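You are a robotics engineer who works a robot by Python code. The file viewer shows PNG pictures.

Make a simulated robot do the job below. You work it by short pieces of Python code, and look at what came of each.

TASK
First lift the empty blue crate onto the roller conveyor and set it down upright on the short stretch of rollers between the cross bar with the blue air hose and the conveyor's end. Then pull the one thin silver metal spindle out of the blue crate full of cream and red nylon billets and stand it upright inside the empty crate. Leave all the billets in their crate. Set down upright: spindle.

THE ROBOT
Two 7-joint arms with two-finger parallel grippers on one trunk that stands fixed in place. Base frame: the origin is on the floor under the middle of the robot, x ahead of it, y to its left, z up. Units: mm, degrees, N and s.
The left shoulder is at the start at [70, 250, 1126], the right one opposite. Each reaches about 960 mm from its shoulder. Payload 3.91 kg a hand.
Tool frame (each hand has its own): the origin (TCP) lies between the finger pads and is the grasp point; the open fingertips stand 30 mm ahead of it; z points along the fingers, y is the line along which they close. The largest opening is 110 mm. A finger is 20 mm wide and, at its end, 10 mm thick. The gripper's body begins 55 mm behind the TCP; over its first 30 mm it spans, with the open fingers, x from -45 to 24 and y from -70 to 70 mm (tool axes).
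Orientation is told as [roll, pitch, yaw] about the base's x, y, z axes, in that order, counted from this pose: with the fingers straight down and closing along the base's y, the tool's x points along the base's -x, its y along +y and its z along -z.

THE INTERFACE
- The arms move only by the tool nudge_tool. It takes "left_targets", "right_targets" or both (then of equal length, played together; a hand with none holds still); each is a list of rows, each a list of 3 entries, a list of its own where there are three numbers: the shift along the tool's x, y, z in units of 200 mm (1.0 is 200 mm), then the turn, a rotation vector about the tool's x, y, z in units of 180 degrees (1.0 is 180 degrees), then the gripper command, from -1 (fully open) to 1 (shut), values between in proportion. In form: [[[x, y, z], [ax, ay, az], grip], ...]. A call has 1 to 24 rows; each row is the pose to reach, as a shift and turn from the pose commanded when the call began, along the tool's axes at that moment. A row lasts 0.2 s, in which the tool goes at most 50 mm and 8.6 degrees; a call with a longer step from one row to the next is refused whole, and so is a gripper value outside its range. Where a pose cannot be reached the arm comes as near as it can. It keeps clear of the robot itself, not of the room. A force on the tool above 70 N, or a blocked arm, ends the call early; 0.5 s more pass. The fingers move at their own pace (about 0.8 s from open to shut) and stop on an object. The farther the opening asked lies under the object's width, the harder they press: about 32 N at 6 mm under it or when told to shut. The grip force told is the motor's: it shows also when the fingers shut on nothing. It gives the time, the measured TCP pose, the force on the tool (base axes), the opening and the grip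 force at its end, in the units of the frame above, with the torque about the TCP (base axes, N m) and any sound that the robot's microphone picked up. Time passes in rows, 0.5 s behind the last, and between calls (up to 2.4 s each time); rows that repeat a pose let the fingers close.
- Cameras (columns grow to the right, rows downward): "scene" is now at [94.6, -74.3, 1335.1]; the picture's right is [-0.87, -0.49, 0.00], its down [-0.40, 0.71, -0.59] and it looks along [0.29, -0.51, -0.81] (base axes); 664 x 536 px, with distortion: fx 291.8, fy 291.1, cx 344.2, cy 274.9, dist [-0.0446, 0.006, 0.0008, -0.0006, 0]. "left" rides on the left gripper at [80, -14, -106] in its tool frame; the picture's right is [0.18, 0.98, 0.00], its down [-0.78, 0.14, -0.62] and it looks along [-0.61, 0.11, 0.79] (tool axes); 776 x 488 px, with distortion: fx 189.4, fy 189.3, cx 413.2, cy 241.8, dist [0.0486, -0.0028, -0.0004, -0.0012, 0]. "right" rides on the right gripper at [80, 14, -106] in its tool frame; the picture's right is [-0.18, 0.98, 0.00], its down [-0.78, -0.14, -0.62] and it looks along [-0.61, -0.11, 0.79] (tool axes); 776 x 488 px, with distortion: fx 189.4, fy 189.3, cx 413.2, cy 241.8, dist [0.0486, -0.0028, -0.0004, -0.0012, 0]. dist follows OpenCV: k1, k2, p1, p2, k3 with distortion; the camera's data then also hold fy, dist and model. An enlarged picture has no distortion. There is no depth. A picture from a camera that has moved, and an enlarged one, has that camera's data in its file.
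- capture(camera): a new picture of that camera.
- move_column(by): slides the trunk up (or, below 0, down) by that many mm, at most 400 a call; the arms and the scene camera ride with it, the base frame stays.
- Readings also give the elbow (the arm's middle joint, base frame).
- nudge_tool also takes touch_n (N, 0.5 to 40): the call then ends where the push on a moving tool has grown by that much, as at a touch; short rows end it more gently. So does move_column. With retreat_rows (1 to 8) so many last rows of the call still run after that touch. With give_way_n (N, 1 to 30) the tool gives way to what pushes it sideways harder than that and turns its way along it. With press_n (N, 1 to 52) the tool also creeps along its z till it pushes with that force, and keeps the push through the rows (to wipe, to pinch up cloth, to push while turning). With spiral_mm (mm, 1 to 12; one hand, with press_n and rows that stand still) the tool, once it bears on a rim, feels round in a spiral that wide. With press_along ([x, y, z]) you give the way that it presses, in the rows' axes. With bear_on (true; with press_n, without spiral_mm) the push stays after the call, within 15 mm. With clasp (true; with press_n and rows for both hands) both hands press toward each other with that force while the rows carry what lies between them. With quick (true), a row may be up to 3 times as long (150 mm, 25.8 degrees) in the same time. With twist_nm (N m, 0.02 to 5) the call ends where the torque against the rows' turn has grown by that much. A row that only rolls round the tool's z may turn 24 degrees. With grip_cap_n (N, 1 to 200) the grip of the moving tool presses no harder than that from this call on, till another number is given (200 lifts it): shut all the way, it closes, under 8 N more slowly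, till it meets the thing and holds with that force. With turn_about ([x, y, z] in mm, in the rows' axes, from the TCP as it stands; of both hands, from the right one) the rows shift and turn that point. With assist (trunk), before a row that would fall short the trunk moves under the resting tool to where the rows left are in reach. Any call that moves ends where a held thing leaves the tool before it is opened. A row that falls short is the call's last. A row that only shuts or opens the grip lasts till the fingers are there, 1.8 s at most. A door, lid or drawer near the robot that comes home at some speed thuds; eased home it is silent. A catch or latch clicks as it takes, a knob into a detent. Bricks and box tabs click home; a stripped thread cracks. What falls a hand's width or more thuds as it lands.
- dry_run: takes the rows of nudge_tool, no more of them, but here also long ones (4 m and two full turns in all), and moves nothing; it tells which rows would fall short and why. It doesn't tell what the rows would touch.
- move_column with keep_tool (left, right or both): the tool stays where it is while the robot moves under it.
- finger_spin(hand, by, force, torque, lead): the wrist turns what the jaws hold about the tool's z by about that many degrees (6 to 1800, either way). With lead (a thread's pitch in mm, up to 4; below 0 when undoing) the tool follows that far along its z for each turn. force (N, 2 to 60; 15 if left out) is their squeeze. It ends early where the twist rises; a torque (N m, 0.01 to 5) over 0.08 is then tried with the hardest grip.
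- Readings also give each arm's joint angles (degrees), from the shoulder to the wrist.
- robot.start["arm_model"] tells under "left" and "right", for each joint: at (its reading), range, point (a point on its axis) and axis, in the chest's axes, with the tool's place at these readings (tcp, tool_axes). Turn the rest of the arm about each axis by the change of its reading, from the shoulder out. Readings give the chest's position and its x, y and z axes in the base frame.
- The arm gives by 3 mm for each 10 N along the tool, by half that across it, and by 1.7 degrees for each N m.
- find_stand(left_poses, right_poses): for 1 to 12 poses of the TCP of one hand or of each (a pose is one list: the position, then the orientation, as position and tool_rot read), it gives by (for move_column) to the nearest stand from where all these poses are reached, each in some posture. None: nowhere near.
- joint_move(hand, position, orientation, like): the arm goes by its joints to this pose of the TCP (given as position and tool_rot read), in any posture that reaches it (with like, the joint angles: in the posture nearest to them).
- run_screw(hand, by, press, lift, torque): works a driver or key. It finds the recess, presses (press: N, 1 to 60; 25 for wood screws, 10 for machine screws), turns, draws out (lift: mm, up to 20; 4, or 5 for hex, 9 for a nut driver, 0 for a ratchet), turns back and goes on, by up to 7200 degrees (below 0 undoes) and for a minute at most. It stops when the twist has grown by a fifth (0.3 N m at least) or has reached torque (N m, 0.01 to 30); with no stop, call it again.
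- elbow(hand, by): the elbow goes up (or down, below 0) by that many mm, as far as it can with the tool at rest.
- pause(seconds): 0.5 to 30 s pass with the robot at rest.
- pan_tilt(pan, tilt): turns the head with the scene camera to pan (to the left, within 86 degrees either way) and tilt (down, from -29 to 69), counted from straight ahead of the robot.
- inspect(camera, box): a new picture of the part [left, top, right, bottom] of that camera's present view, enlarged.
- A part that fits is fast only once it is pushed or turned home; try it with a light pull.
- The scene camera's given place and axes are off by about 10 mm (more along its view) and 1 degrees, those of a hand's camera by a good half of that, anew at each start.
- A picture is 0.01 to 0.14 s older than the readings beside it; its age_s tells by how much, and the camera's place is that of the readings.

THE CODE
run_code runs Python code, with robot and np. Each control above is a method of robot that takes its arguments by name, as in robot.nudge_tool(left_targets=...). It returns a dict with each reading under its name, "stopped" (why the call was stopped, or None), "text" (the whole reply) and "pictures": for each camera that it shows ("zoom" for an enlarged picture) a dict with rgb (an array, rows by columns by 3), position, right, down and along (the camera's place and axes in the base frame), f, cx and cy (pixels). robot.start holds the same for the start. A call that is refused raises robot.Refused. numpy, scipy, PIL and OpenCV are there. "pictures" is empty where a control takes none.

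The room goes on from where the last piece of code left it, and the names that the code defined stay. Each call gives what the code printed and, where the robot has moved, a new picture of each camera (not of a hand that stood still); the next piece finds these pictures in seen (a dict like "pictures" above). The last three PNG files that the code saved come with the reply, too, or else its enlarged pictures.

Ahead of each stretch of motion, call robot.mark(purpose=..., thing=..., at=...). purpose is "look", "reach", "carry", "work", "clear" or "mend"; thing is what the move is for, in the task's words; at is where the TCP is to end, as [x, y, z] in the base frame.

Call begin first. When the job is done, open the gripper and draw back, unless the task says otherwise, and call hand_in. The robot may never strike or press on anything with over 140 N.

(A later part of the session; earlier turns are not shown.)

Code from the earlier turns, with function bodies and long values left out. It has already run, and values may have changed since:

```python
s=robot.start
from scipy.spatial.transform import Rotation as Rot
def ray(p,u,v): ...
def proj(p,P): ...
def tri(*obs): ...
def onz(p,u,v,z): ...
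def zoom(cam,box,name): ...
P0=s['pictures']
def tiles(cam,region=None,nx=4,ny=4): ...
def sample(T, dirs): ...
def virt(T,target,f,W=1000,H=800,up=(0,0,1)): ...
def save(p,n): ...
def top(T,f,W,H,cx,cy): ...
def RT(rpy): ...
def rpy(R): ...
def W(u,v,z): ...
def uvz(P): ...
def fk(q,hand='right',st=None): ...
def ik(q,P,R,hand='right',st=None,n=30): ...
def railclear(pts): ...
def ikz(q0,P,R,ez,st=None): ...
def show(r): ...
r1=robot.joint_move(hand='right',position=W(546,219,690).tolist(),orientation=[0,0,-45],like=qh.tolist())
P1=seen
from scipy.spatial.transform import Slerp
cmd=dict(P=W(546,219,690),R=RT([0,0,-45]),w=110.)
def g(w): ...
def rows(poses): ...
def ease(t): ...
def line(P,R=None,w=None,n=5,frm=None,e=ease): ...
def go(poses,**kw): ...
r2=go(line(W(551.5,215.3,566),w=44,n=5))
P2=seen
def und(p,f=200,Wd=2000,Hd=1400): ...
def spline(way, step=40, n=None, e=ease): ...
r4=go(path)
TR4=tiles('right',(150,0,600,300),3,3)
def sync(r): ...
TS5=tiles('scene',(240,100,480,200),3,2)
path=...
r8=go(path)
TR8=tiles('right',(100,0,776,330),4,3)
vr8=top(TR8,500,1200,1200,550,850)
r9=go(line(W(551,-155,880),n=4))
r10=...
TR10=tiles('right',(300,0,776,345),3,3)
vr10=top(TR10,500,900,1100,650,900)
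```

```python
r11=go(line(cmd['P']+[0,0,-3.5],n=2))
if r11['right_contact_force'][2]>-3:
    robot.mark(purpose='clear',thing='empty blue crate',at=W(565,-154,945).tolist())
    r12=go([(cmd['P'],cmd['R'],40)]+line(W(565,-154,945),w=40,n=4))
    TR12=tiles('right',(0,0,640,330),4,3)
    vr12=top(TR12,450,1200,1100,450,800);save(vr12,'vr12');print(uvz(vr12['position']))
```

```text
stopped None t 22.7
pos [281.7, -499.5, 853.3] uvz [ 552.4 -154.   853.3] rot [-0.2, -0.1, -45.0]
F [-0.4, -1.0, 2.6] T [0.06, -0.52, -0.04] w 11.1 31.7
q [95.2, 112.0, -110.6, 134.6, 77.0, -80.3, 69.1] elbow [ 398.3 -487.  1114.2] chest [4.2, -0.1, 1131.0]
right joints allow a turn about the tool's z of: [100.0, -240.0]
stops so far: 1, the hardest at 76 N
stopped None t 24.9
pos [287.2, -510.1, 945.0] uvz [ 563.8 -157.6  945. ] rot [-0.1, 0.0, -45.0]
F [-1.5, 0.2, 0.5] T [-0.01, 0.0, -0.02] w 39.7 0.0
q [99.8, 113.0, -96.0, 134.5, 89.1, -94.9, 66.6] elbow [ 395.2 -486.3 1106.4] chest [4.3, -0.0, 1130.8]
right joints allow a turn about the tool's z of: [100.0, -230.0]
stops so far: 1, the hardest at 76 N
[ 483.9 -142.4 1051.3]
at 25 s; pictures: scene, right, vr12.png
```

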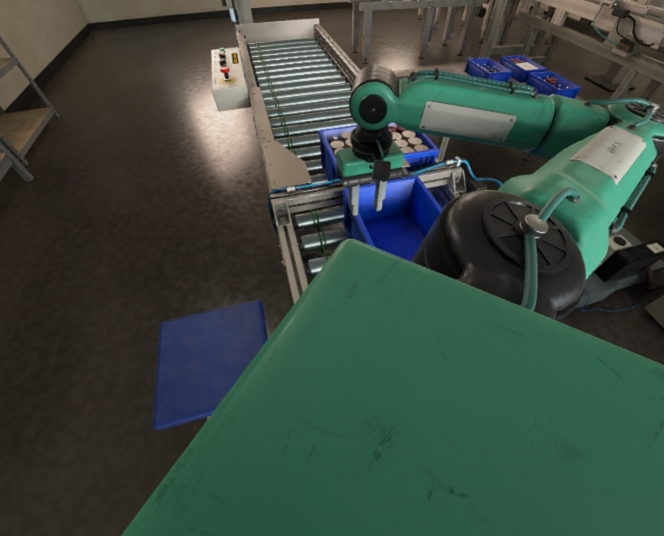

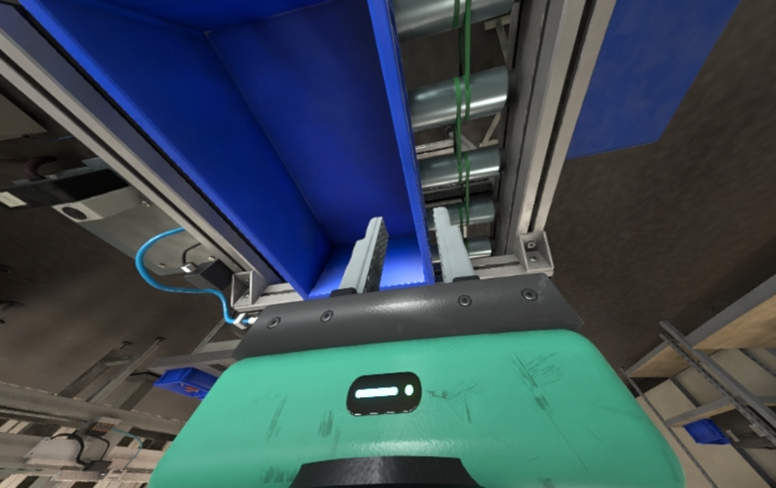

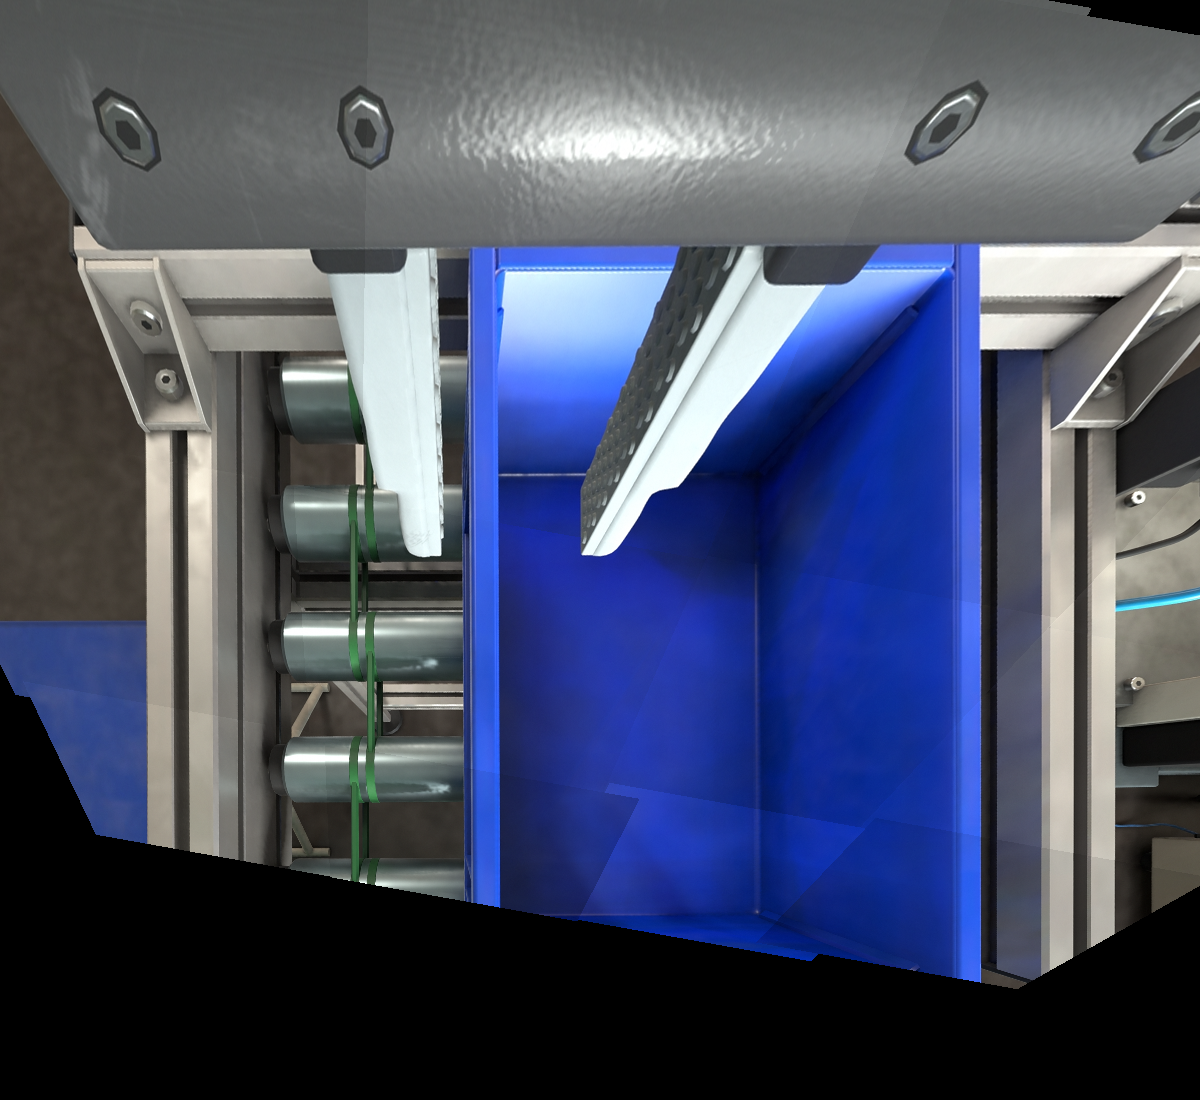

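```python
sync(r12)
for lean in(0,4,8):
    Rs=RT([0,-lean,-45]);print(lean,uvz(Rs[:,2]*100))
    path=spline([(W(780,-185,958),Slerp([0,1],Rot.from_matrix([cmd['R'],Rs]))(.5).as_matrix(),24),(W(975,-199,940),Rs,24)],step=42)
    ext=[(W(985,-199,865),Rs,24),(W(985,-199,1010),Rs,24)]
    q=r12['right_joint angles']
    for P,R,w in path+ext:
        q,e=ik(q,P,R,st=r12);pts=fk(q,st=r12)[0]
        if uvz(P)[0]>940:print(uvz(P),q.round(0),round(e,1),uvz(pts[3]))
    print(robot.dry_run(right_targets=rows(path+ext))['text'])
```

```text
0 [   0.    0. -100.]
[ 955.8 -198.1  943.1] [ 95.  70. -99.  41.  94. -88.  16.] 0.0 [ 594.5 -279.7 1141.5]
[ 975. -199.  940.] [ 93.  65. -99.  30.  96. -88.  10.] 0.0 [ 607.4 -244.5 1139. ]
[ 985. -199.  865.] [ 83.  58. -97.  17. 102. -82.   3.] 0.0 [ 617.3 -200.6 1100. ]
[ 985. -199. 1010.] [ 101.   59. -101.   18.   93.  -95.    4.] 0.0 [ 615.9 -204.8 1168.8]
every row is in reach
4 [  7.   -0.  -99.8]
[ 955.8 -198.1  943.1] [ 96.  73. -99.  47.  92. -85.  19.] 0.0 [ 586.5 -297.8 1141.4]
[ 975. -199.  940.] [ 94.  69. -99.  38.  94. -84.  14.] 0.0 [ 598.4 -270.4 1140.1]
[ 985. -199.  865.] [ 84.  65. -99.  30. 100. -77.  10.] 0.0 [ 607.8 -241.5 1109. ]
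[ 985. -199. 1010.] [ 102.   65. -100.   31.   91.  -91.   10.] 0.0 [ 605.6 -245.2 1167.1]
every row is in reach
8 [ 13.9  -0.  -99. ]
[ 955.8 -198.1  943.1] [ 96.  76. -99.  52.  90. -81.  21.] 0.0 [ 578.7 -313.3 1140.7]
[ 975. -199.  940.] [ 95.  72. -99.  45.  92. -80.  18.] 0.0 [ 589.8 -290.7 1140.2]
[ 985. -199.  865.] [  85.   68. -100.   38.   98.  -72.   14.] 0.0 [ 599.5 -266.7 1114.2]
[ 985. -199. 1010.] [103.  69. -99.  39.  89. -87.  14.] 0.0 [ 596.7 -271.1 1164.1]
every row is in reach
at 25 s; pictures: scene
```

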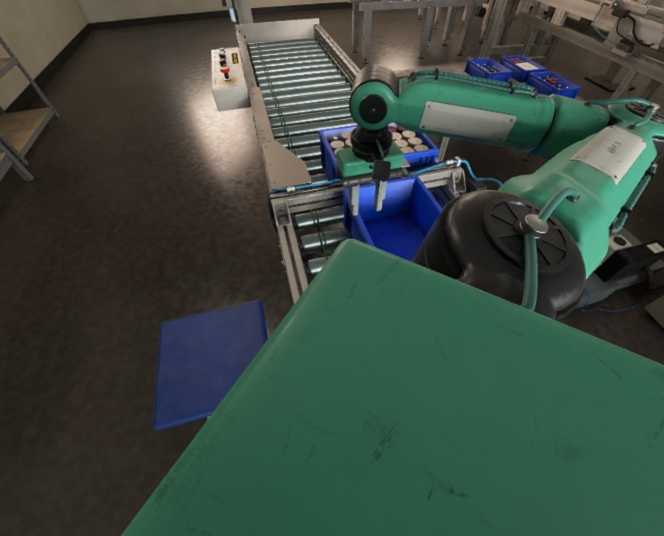

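```python
Rs=RT([0,-4,-45])
path=spline([(W(780,-185,958),RT([0,-2,-45]),40),(W(968,-199,948),Rs,40)],step=42)
robot.mark(purpose='reach',thing='thin silver metal spindle',at=W(980,-199,865).tolist())
r13=go(path)
TR13=tiles('right',(270,110,500,300),3,3)
vr13=top(TR13,900,1100,1000,450,950);save(vr13,'vr13');print(uvz(vr13['position']))
zs13=zoom('scene',[300,70,390,160],'zs13')
```

```text
stopped None t 28.0
pos [548.8, -822.2, 950.6] uvz [ 969.4 -193.3  950.6] rot [-0.1, -3.9, -44.7]
F [-0.4, 1.0, 0.6] T [-0.01, -0.03, -0.01] w 39.7 0.1
q [96.1, 71.6, -97.9, 44.3, 91.6, -86.0, 17.4] elbow [ 593.3 -288.3 1142.4] chest [4.7, -2.0, 1131.3]
right joints allow a turn about the tool's z of: [150.0, -190.0]
stops so far: 1, the hardest at 76 N
[ 882.5 -179.3 1051.7]
zs13 (536, 664, 3) {'position': array([  95.6,  -74.6, 1341. ]), 'right': array([-0.873 , -0.4877,  0.0026]), 'down': array([-0.396 ,  0.7058, -0.5874]), 'along': array([ 0.2846, -0.5138, -0.8093]), 'f': 1656.6, 'cx': 326.6, 'cy': 1195.2, 'age_s': 0.091}
at 28 s; pictures: scene, right, vr13.png, zs13.png
```

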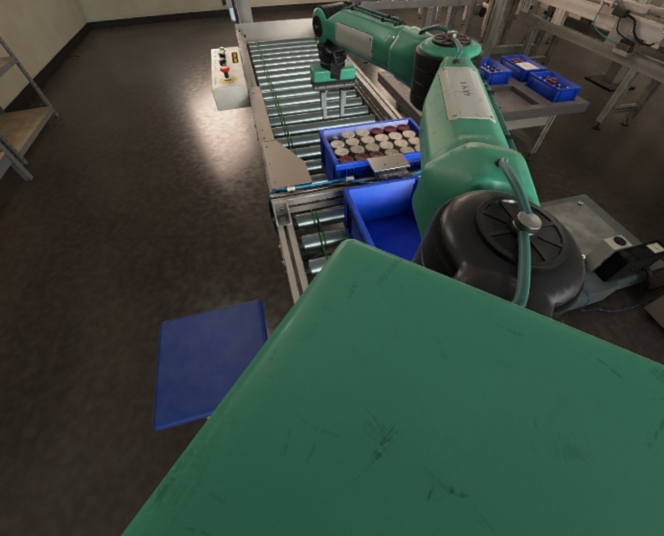

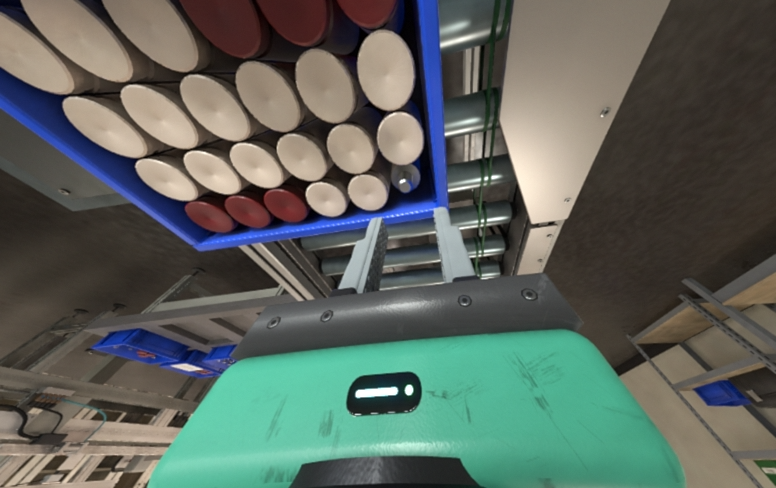

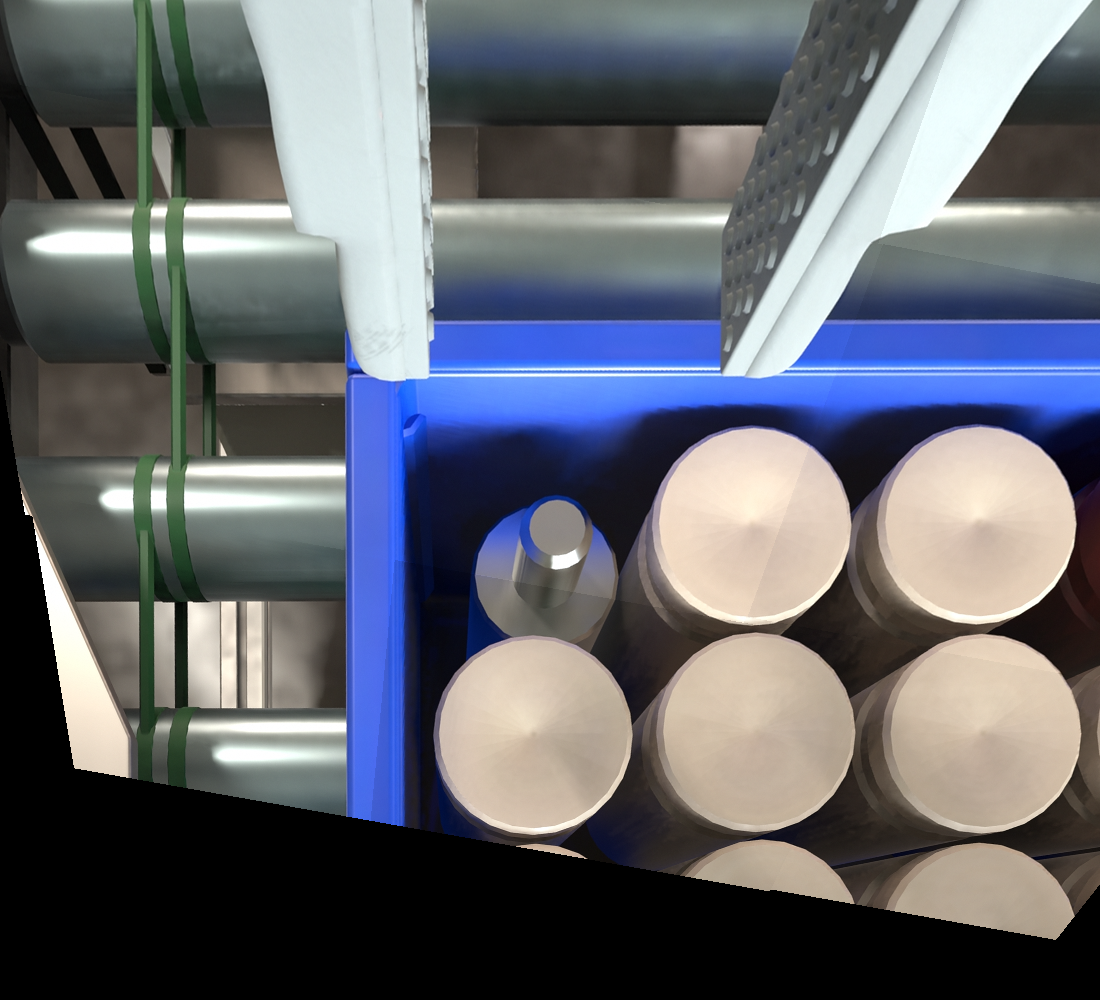

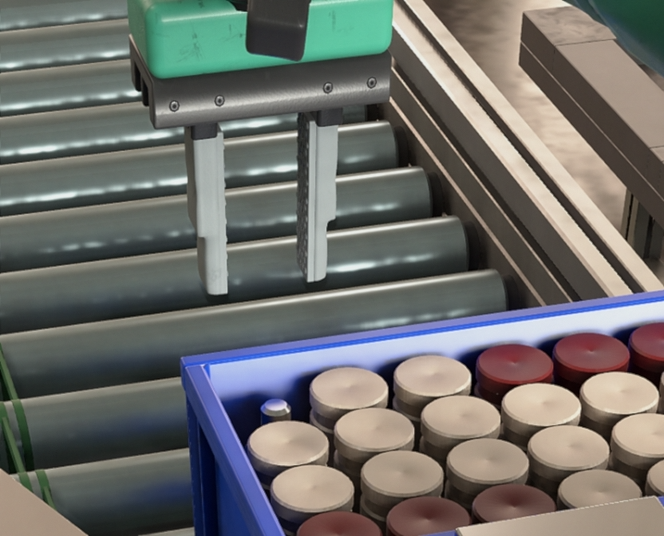

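```python
TR13b=tiles('right',(0,0,480,260),4,3)
vr13b=top(TR13b+TR13,700,1400,900,100,600);save(vr13b,'vr13b')
vr13c=top(TR13,2000,1000,1000,300,1450);save(vr13c,'vr13c')
vs5=top(TS5,1400,1400,1000,-300,2850);save(vs5,'vs5');print(uvz(vs5['position']))
```

```text
[ 119.6   16.7 1337.1]
at 28 s; pictures: vr13b.png, vr13c.png, vs5.png
```

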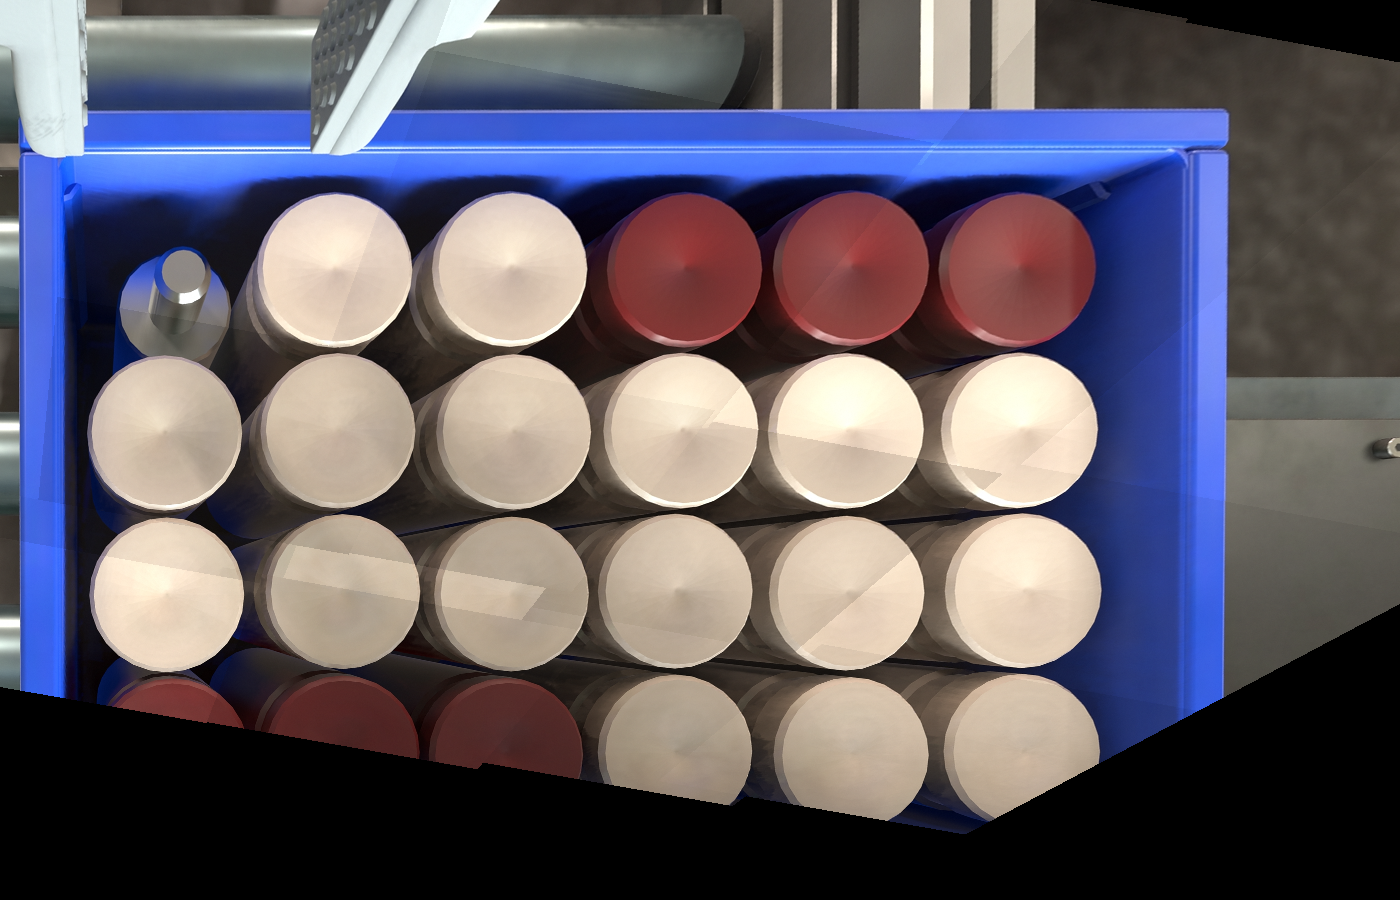

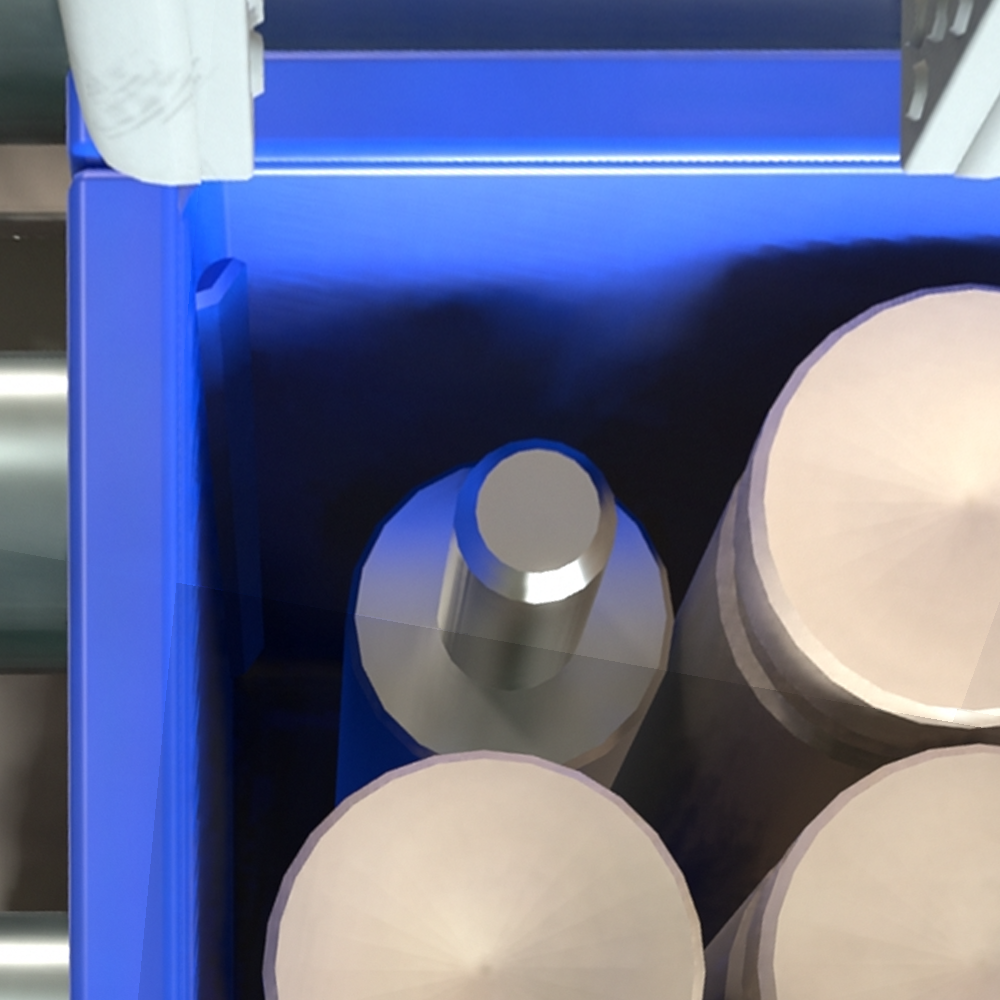

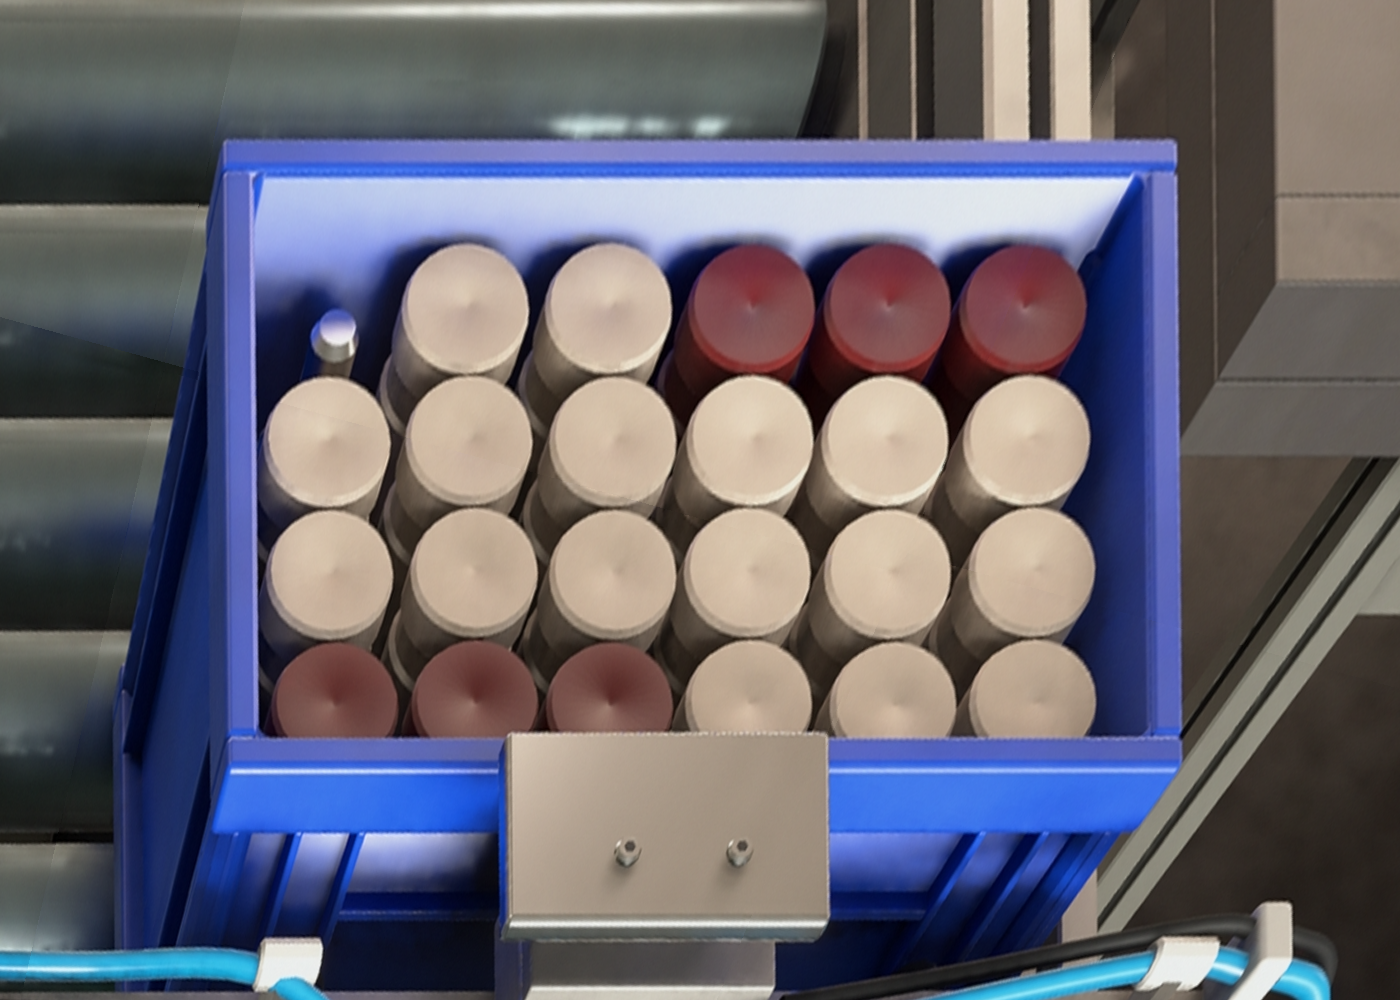

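```python
bil=[(40.4,-1.1),(-5.1,-44.1),(41.0,-43.8)];rb=20.8;rn=7.75
def clear(th,w,dn,dt,thick=True,det=False):
    n=np.array([np.cos(np.radians(th)),-np.sin(np.radians(th))]);t=np.array([-n[1],n[0]])
    c={'neck':w/2-abs(dn)-rn}
    for sg in(1,-1):
        for i,b in enumerate(bil):
            bn,bt=np.dot(b,n),np.dot(b,t)
            c[f'b{i}{sg}']=np.hypot(max(0,abs(bn-(dn+sg*(w/2+5)))-5),max(0,abs(bt-dt)-10))-rb
        cs=np.array([(dn+sg*(w/2+(15 if thick else 10)))*n+(dt+k*10)*t for k in(1,-1)])
        c[f'far{sg}']=24.8-cs[:,1].max();c[f'left{sg}']=cs[:,0].min()+32
    return {k:round(v,1) for k,v in c.items() if v<6} if det else min(c.values())
for thick in(True,False):
  for th in (-20,0,30,40,45,50,55,60,70,80,90,100,110,120,130,140,150):
    best=max((clear(th,w,dn,dt,thick),w,dn,dt) for w in np.arange(17,30,1.) for dn in np.arange(-2,2.1,.5) for dt in np.arange(-3,3.1,1))
    print(thick,th,np.round(best,1),clear(th,*best[1:],thick,True))
```

```text
True -20 [ 0.2 20.  -2.   3. ] {'neck': np.float64(0.2), 'b01': np.float64(0.3), 'far1': np.float64(4.7), 'left-1': np.float64(2.2)}
True 0 [ 0.8 21.  -2.   3. ] {'neck': np.float64(0.8), 'b01': np.float64(1.1), 'left-1': np.float64(4.5)}
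True 30 [ 0.2 20.  -2.  -3. ] {'neck': np.float64(0.2), 'b01': np.float64(0.6), 'far-1': np.float64(5.2), 'left-1': np.float64(2.1)}
True 40 [ 1.2 22.  -2.  -3. ] {'neck': np.float64(1.2), 'b01': np.float64(1.3), 'b11': np.float64(3.9), 'far-1': np.float64(1.4), 'left-1': np.float64(2.2)}
True 45 [ 2. 20.  0. -3.] {'neck': np.float64(2.2), 'b01': np.float64(2.0), 'b11': np.float64(2.3), 'far-1': np.float64(2.2), 'left-1': np.float64(5.1)}
True 50 [ 1.4 19.   0.  -3. ] {'neck': np.float64(1.8), 'b01': np.float64(3.6), 'b11': np.float64(1.4), 'far-1': np.float64(1.5)}
True 55 [ 0.9 18.   0.  -3. ] {'neck': np.float64(1.2), 'b01': np.float64(5.2), 'b11': np.float64(0.9), 'far-1': np.float64(1.1)}
True 60 [ 0.8 17.   0.  -3. ] {'neck': np.float64(0.8), 'b11': np.float64(1.0), 'far-1': np.float64(0.9)}
True 70 [ 0.3 18.   0.5 -3. ] {'neck': np.float64(0.8), 'b11': np.float64(0.5), 'far-1': np.float64(0.3)}
True 80 [ 0.4 19.   1.  -3. ] {'neck': np.float64(0.8), 'b11': np.float64(1.2), 'far-1': np.float64(0.4)}
True 90 [ 0.8 21.   1.5  3. ] {'neck': np.float64(1.2), 'b11': np.float64(1.3), 'far-1': np.float64(0.8)}
True 100 [ 0.4 21.   2.   3. ] {'neck': np.float64(0.8), 'b11': np.float64(1.0), 'far-1': np.float64(0.4)}
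True 110 [ 0.3 20.   1.5  3. ] {'neck': np.float64(0.8), 'b11': np.float64(0.9), 'b0-1': np.float64(4.5), 'far-1': np.float64(0.3)}
True 120 [ 0.8 18.   0.5  3. ] {'neck': np.float64(0.8), 'b11': np.float64(0.9), 'b0-1': np.float64(1.7), 'far-1': np.float64(0.9)}
True 130 [ 0.8 18.   0.5  1. ] {'neck': np.float64(0.8), 'b11': np.float64(1.3), 'b0-1': np.float64(0.9), 'far-1': np.float64(1.0)}
True 140 [ 0.5 21.   2.  -1. ] {'neck': np.float64(0.8), 'b11': np.float64(2.8), 'left1': np.float64(3.9), 'b0-1': np.float64(0.5), 'far-1': np.float64(1.3)}
True 150 [ 0.5 21.   2.  -3. ] {'neck': np.float64(0.8), 'left1': np.float64(1.7), 'b0-1': np.float64(0.5), 'far-1': np.float64(1.8)}
False -20 [ 0.2 20.  -2.   3. ] {'neck': np.float64(0.2), 'b01': np.float64(0.3)}
False 0 [ 0.8 21.  -2.   3. ] {'neck': np.float64(0.8), 'b01': np.float64(1.1)}
False 30 [ 0.2 20.  -2.  -3. ] {'neck': np.float64(0.2), 'b01': np.float64(0.6)}
False 40 [ 1.2 22.  -2.  -3. ] {'neck': np.float64(1.2), 'b01': np.float64(1.3), 'b11': np.float64(3.9), 'far-1': np.float64(4.7)}
False 45 [ 2. 24. -2. -3.] {'neck': np.float64(2.2), 'b01': np.float64(2.0), 'b11': np.float64(2.3), 'far-1': np.float64(2.9), 'left-1': np.float64(5.8)}
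False 50 [ 2.  23.  -1.5 -2. ] {'neck': np.float64(2.2), 'b01': np.float64(2.5), 'b11': np.float64(2.0), 'far-1': np.float64(2.0)}
False 55 [ 2. 20.  0.  0.] {'neck': np.float64(2.2), 'b01': np.float64(2.0), 'b11': np.float64(2.7), 'far-1': np.float64(2.7)}
False 60 [ 2.  21.   0.5  1. ] {'neck': np.float64(2.2), 'b01': np.float64(2.6), 'b11': np.float64(2.0), 'far-1': np.float64(2.0)}
False 70 [ 1.9 20.   0.   2. ] {'neck': np.float64(2.2), 'b01': np.float64(4.8), 'b11': np.float64(2.2), 'far-1': np.float64(1.9)}
False 80 [ 2.2 20.   0.   3. ] {'neck': np.float64(2.2), 'b01': np.float64(5.9), 'b11': np.float64(2.4), 'far-1': np.float64(2.8)}
False 90 [ 2.8 22.  -0.5  3. ] {'neck': np.float64(2.8), 'b11': np.float64(2.8), 'far-1': np.float64(3.3)}
False 100 [ 2.8 21.   0.   3. ] {'neck': np.float64(2.8), 'b11': np.float64(3.0), 'far-1': np.float64(3.4)}
False 110 [ 2.2 21.  -0.5  3. ] {'neck': np.float64(2.2), 'b11': np.float64(2.4), 'b0-1': np.float64(4.5), 'far-1': np.float64(2.7)}
False 120 [ 1.8 20.  -0.5  0. ] {'neck': np.float64(1.8), 'b11': np.float64(1.8), 'b0-1': np.float64(4.7), 'far-1': np.float64(2.0)}
False 130 [ 2.2 20.   0.  -1. ] {'neck': np.float64(2.2), 'b11': np.float64(2.2), 'b0-1': np.float64(2.4), 'far-1': np.float64(2.4)}
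False 140 [ 1.7 23.   2.  -3. ] {'neck': np.float64(1.8), 'b11': np.float64(4.3), 'left1': np.float64(5.6), 'b0-1': np.float64(1.7), 'far-1': np.float64(2.3)}
False 150 [ 0.5 21.   2.  -3. ] {'neck': np.float64(0.8), 'b0-1': np.float64(0.5), 'far-1': np.float64(4.3)}
at 28 s; pictures: none, as the robot has not moved
```

```python
c=robot.capture(camera='right');print(c['text'])
p=c['pictures']['right'];print(uvz(p['position']))
for st,p in((s,P0['right']),(r1,P1['right']),(r2,P2['right']),(r4,TR4[0]),(r8,TR8[0]),(r10,TR10[0]),(r12,TR12[0]),(r13,TR13[0])):
    R=RT(st['right_tool_rot']);print((R.T@(p['position']-np.array(st['right_position']))).round(1),(R.T@p['along']).round(4),(R.T@p['right']).round(4))
```

```text
taken
[ 882.5 -179.3 1051.7]
[  80.5   15.2 -104.6] [-0.6061 -0.109   0.7878] [-0.1785  0.984  -0.0012]
[  79.9   15.6 -106.4] [-0.6061 -0.1092  0.7878] [-1.781e-01  9.840e-01 -5.000e-04]
[  80.8   13.7 -106.9] [-0.6053 -0.109   0.7885] [-0.1787  0.9839 -0.0012]
[  79.4   14.8 -106.5] [-0.6051 -0.1087  0.7886] [-1.770e-01  9.843e-01 -2.000e-04]
[  80.3   15.7 -105.8] [-0.6079 -0.1086  0.7865] [-1.768e-01  9.843e-01 -7.000e-04]
[  80.2   15.5 -105.7] [-0.6075 -0.1106  0.7866] [-0.1778  0.984   0.001 ]
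[  79.8   15.  -106.3] [-0.6062 -0.1084  0.7879] [-1.756e-01  9.845e-01  4.000e-04]
[  79.8   14.3 -106.8] [-0.6055 -0.11    0.7882] [-0.1785  0.9839  0.    ]
at 28 s; pictures: none, as the robot has not moved
```

```python
cmd.update(P=W(969.3,-194.6,949.5),R=RT([0,-4,-44.9]))
Rd=RT([0,0,-90])
SP=W(971.1,-199.0,0)
tgt=SP+np.array([0,3,909.])
path=line(tgt,R=Rd,w=20.3,n=8)
d=robot.dry_run(right_targets=rows(path+[(tgt+[0,0,-45],Rd,20),(tgt+[0,0,110],Rd,20),(W(560,-250,1010),Rd,20),(W(560,-250,865),Rd,20)]))['text'];print(d)
if 'every row' in d:
    robot.mark(purpose='reach',thing='thin silver metal spindle',at=(tgt+[0,0,-41]).tolist())
    r14=go(path)
    TR14=tiles('right',(310,130,500,300),3,3)
    vr14=top(TR14,1500,1000,1000,1000,1250);save(vr14,'vr14');print(uvz(vr14['position']))
    zs14=zoom('scene',[305,100,365,160],'zs14')
```

```text
every row is in reach
stopped None t 30.3
pos [544.5, -823.6, 909.1] uvz [ 967.4 -197.4  909.1] rot [-0.1, -0.2, -89.9]
F [0.3, -0.1, -0.1] T [-0.01, 0.0, 0.0] w 20.5 0.1
q [89.8, 68.5, -97.4, 37.7, 95.9, -85.1, 58.9] elbow [ 599.9 -271.1 1130.4] chest [4.5, -3.8, 1134.6]
right joints allow a turn about the tool's z of: [110.0, -230.0]
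stops so far: 1, the hardest at 76 N
[ 921.4 -130.9 1015.6]
zs14 (536, 664, 3) {'position': array([  95.4,  -74.4, 1343.7]), 'right': array([-0.873 , -0.4878,  0.0025]), 'down': array([-0.396 ,  0.7057, -0.5875]), 'along': array([ 0.2848, -0.5139, -0.8092]), 'f': 2507.7, 'cx': 411.6, 'cy': 1533.7, 'age_s': 0.088}
at 30 s; pictures: scene, right, vr14.png, zs14.png
```

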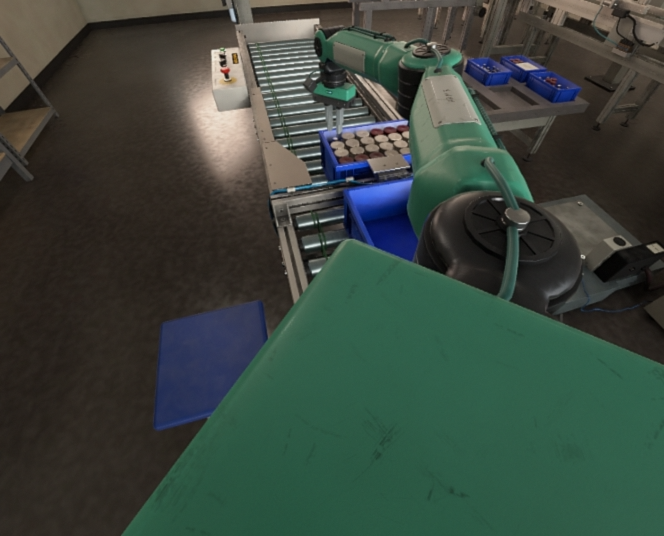

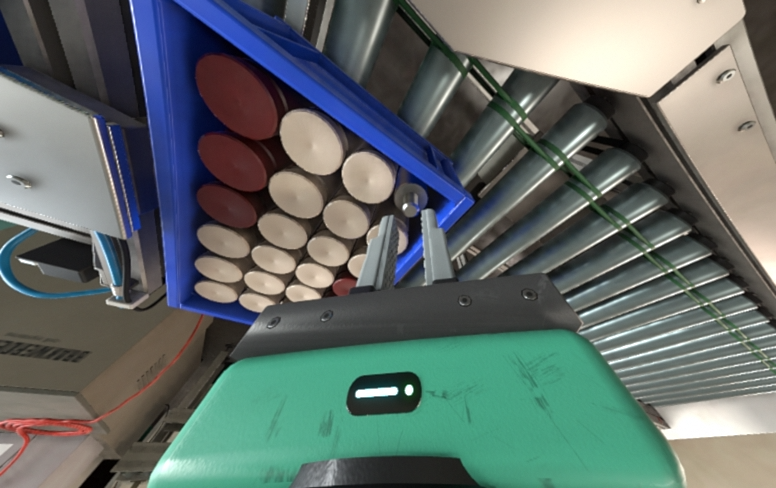

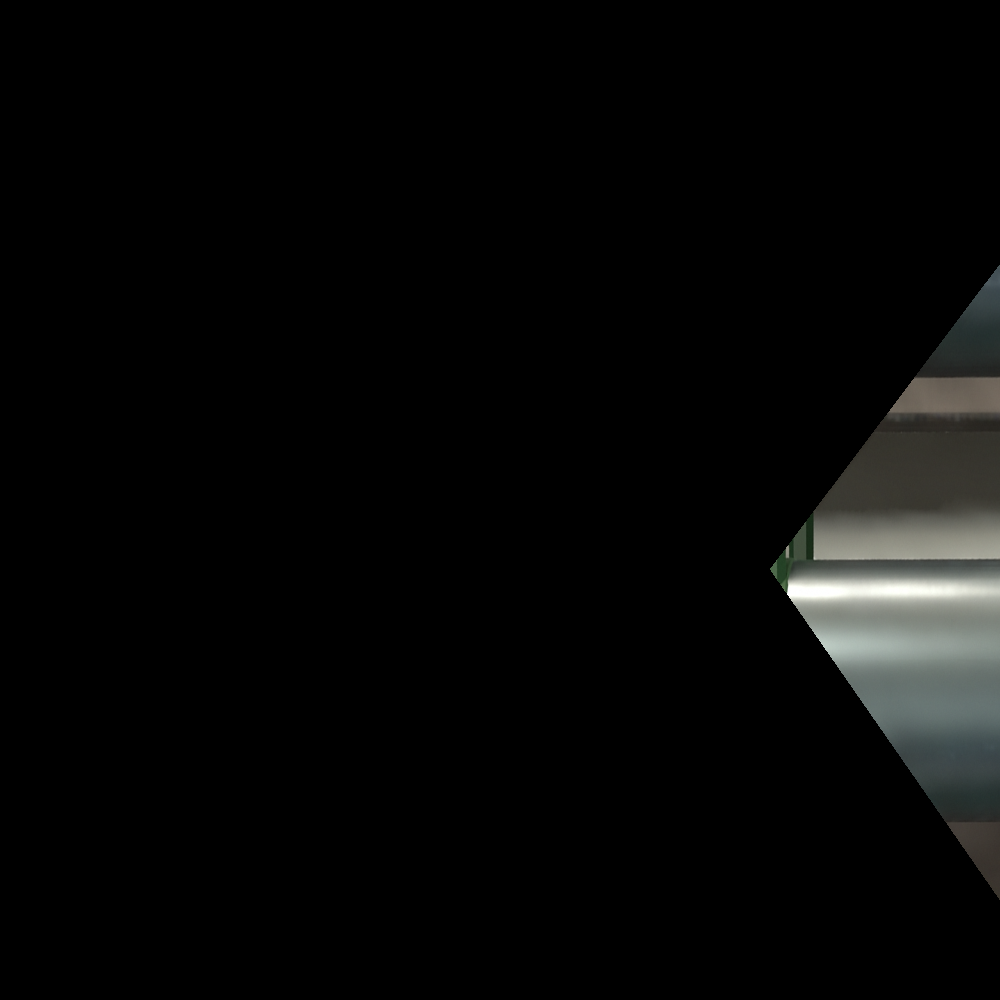

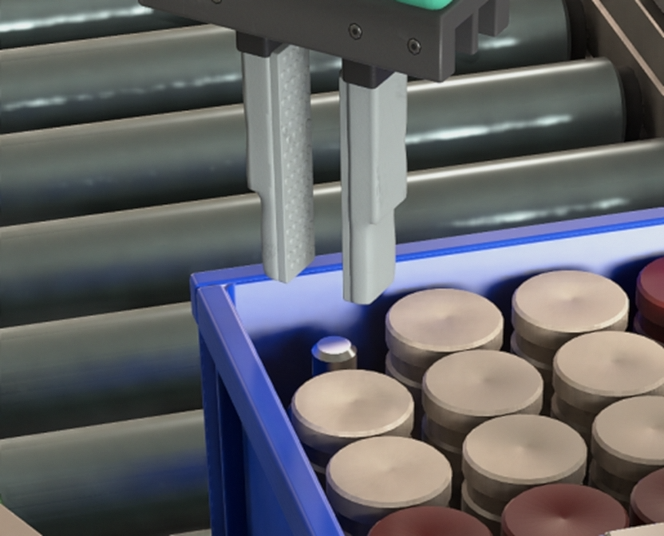

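```python
def topy(T,f,W_,H,cx,cy,r,d):
    o=np.array(T[0]['position'],float);a=np.array([0,0,-1.]);r=np.array(r,float);d=np.array(d,float)
    uu,vv=np.meshgrid(np.arange(W_),np.arange(H))
    dirs=((uu-cx)/f)[...,None]*r+((vv-cy)/f)[...,None]*d+a
    return dict(rgb=sample(T,dirs),position=o,right=r,down=d,along=a,f=f,cx=cx,cy=cy)
vr14=topy(TR14,1500,1100,1100,400,1450,[-1,0,0],[0,1,0]);save(vr14,'vr14');print(vr14['position'])
```

```text
[ 559.  -744.1 1015.6]
at 30 s; pictures: vr14.png
```

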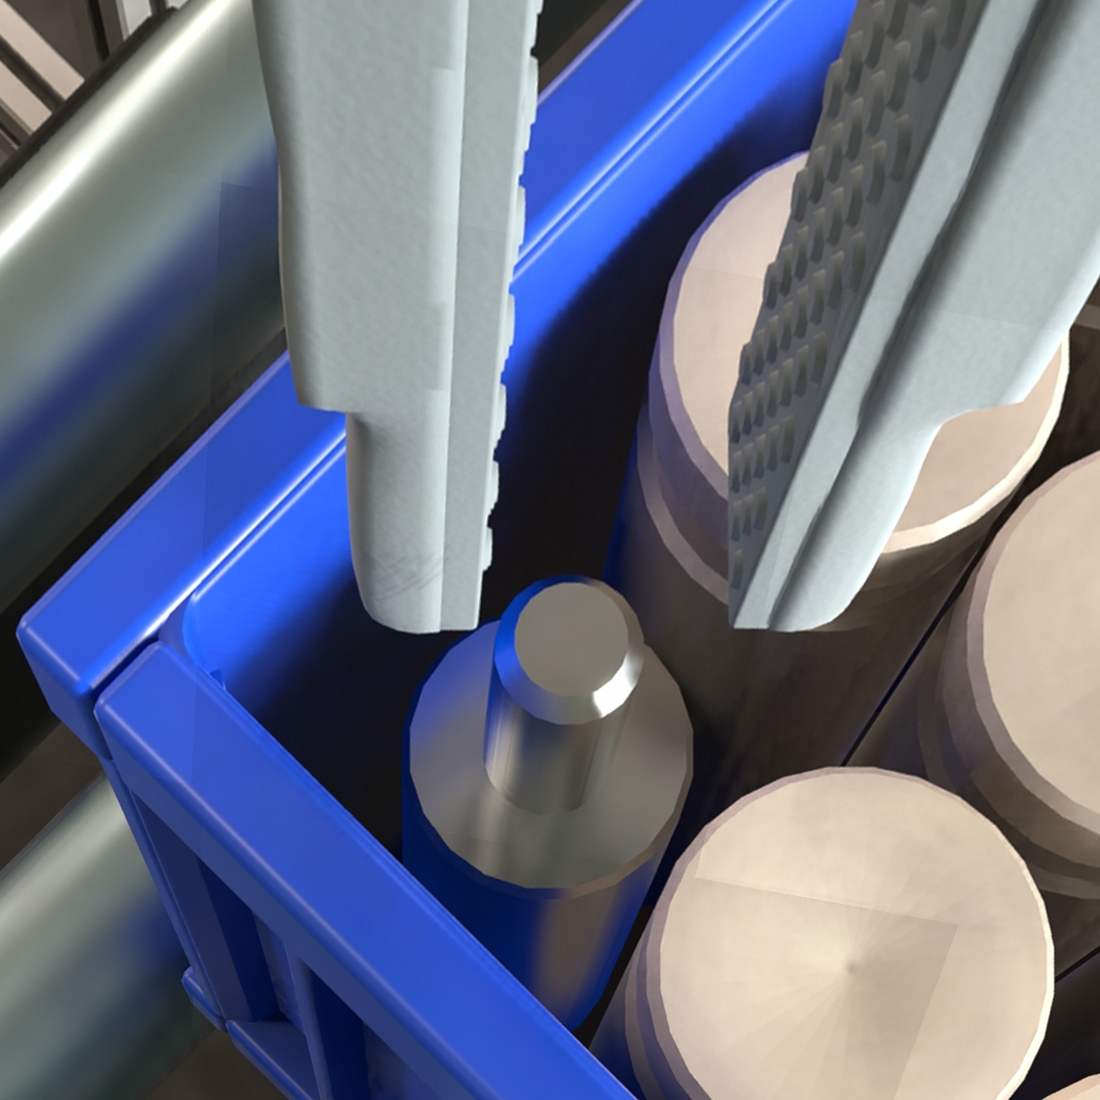

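```python
b=cmd['P']+[0.3,1.3,0]
path=[(np.array([b[0],b[1],z]),Rd,20.3) for z in(902,893,884,875,867.5)]
robot.mark(purpose='reach',thing='thin silver metal spindle',at=path[-1][0].tolist())
r15=go(path,touch_n=4)
TR15=tiles('right',(330,150,480,300),2,3)
vr15=topy(TR15,1200,1100,1100,400,1350,[-1,0,0],[0,1,0]);save(vr15,'vr15');print(vr15['position'])
zs15=zoom('scene',[305,100,365,160],'zs15')
```

```text
stopped None t 33.0
pos [545.3, -824.0, 867.7] uvz [ 968.2 -197.1  867.7] rot [-0.1, -0.2, -89.9]
F [0.6, -0.3, -0.3] T [0.0, -0.01, -0.01] w 20.5 0.0
q [84.1, 67.6, -96.2, 36.5, 98.0, -81.1, 58.3] elbow [ 600.1 -264.2 1117. ] chest [4.6, -3.9, 1134.6]
right joints allow a turn about the tool's z of: [110.0, -230.0]
stops so far: 1, the hardest at 76 N
[ 559.4 -744.2  973.2]
zs15 (536, 664, 3) {'position': array([  95.6,  -74.5, 1343.7]), 'right': array([-0.873 , -0.4878,  0.0026]), 'down': array([-0.3961,  0.7057, -0.5874]), 'along': array([ 0.2847, -0.5138, -0.8093]), 'f': 2507.7, 'cx': 411.6, 'cy': 1533.7, 'age_s': 0.105}
at 33 s; pictures: scene, right, vr15.png, zs15.png
```

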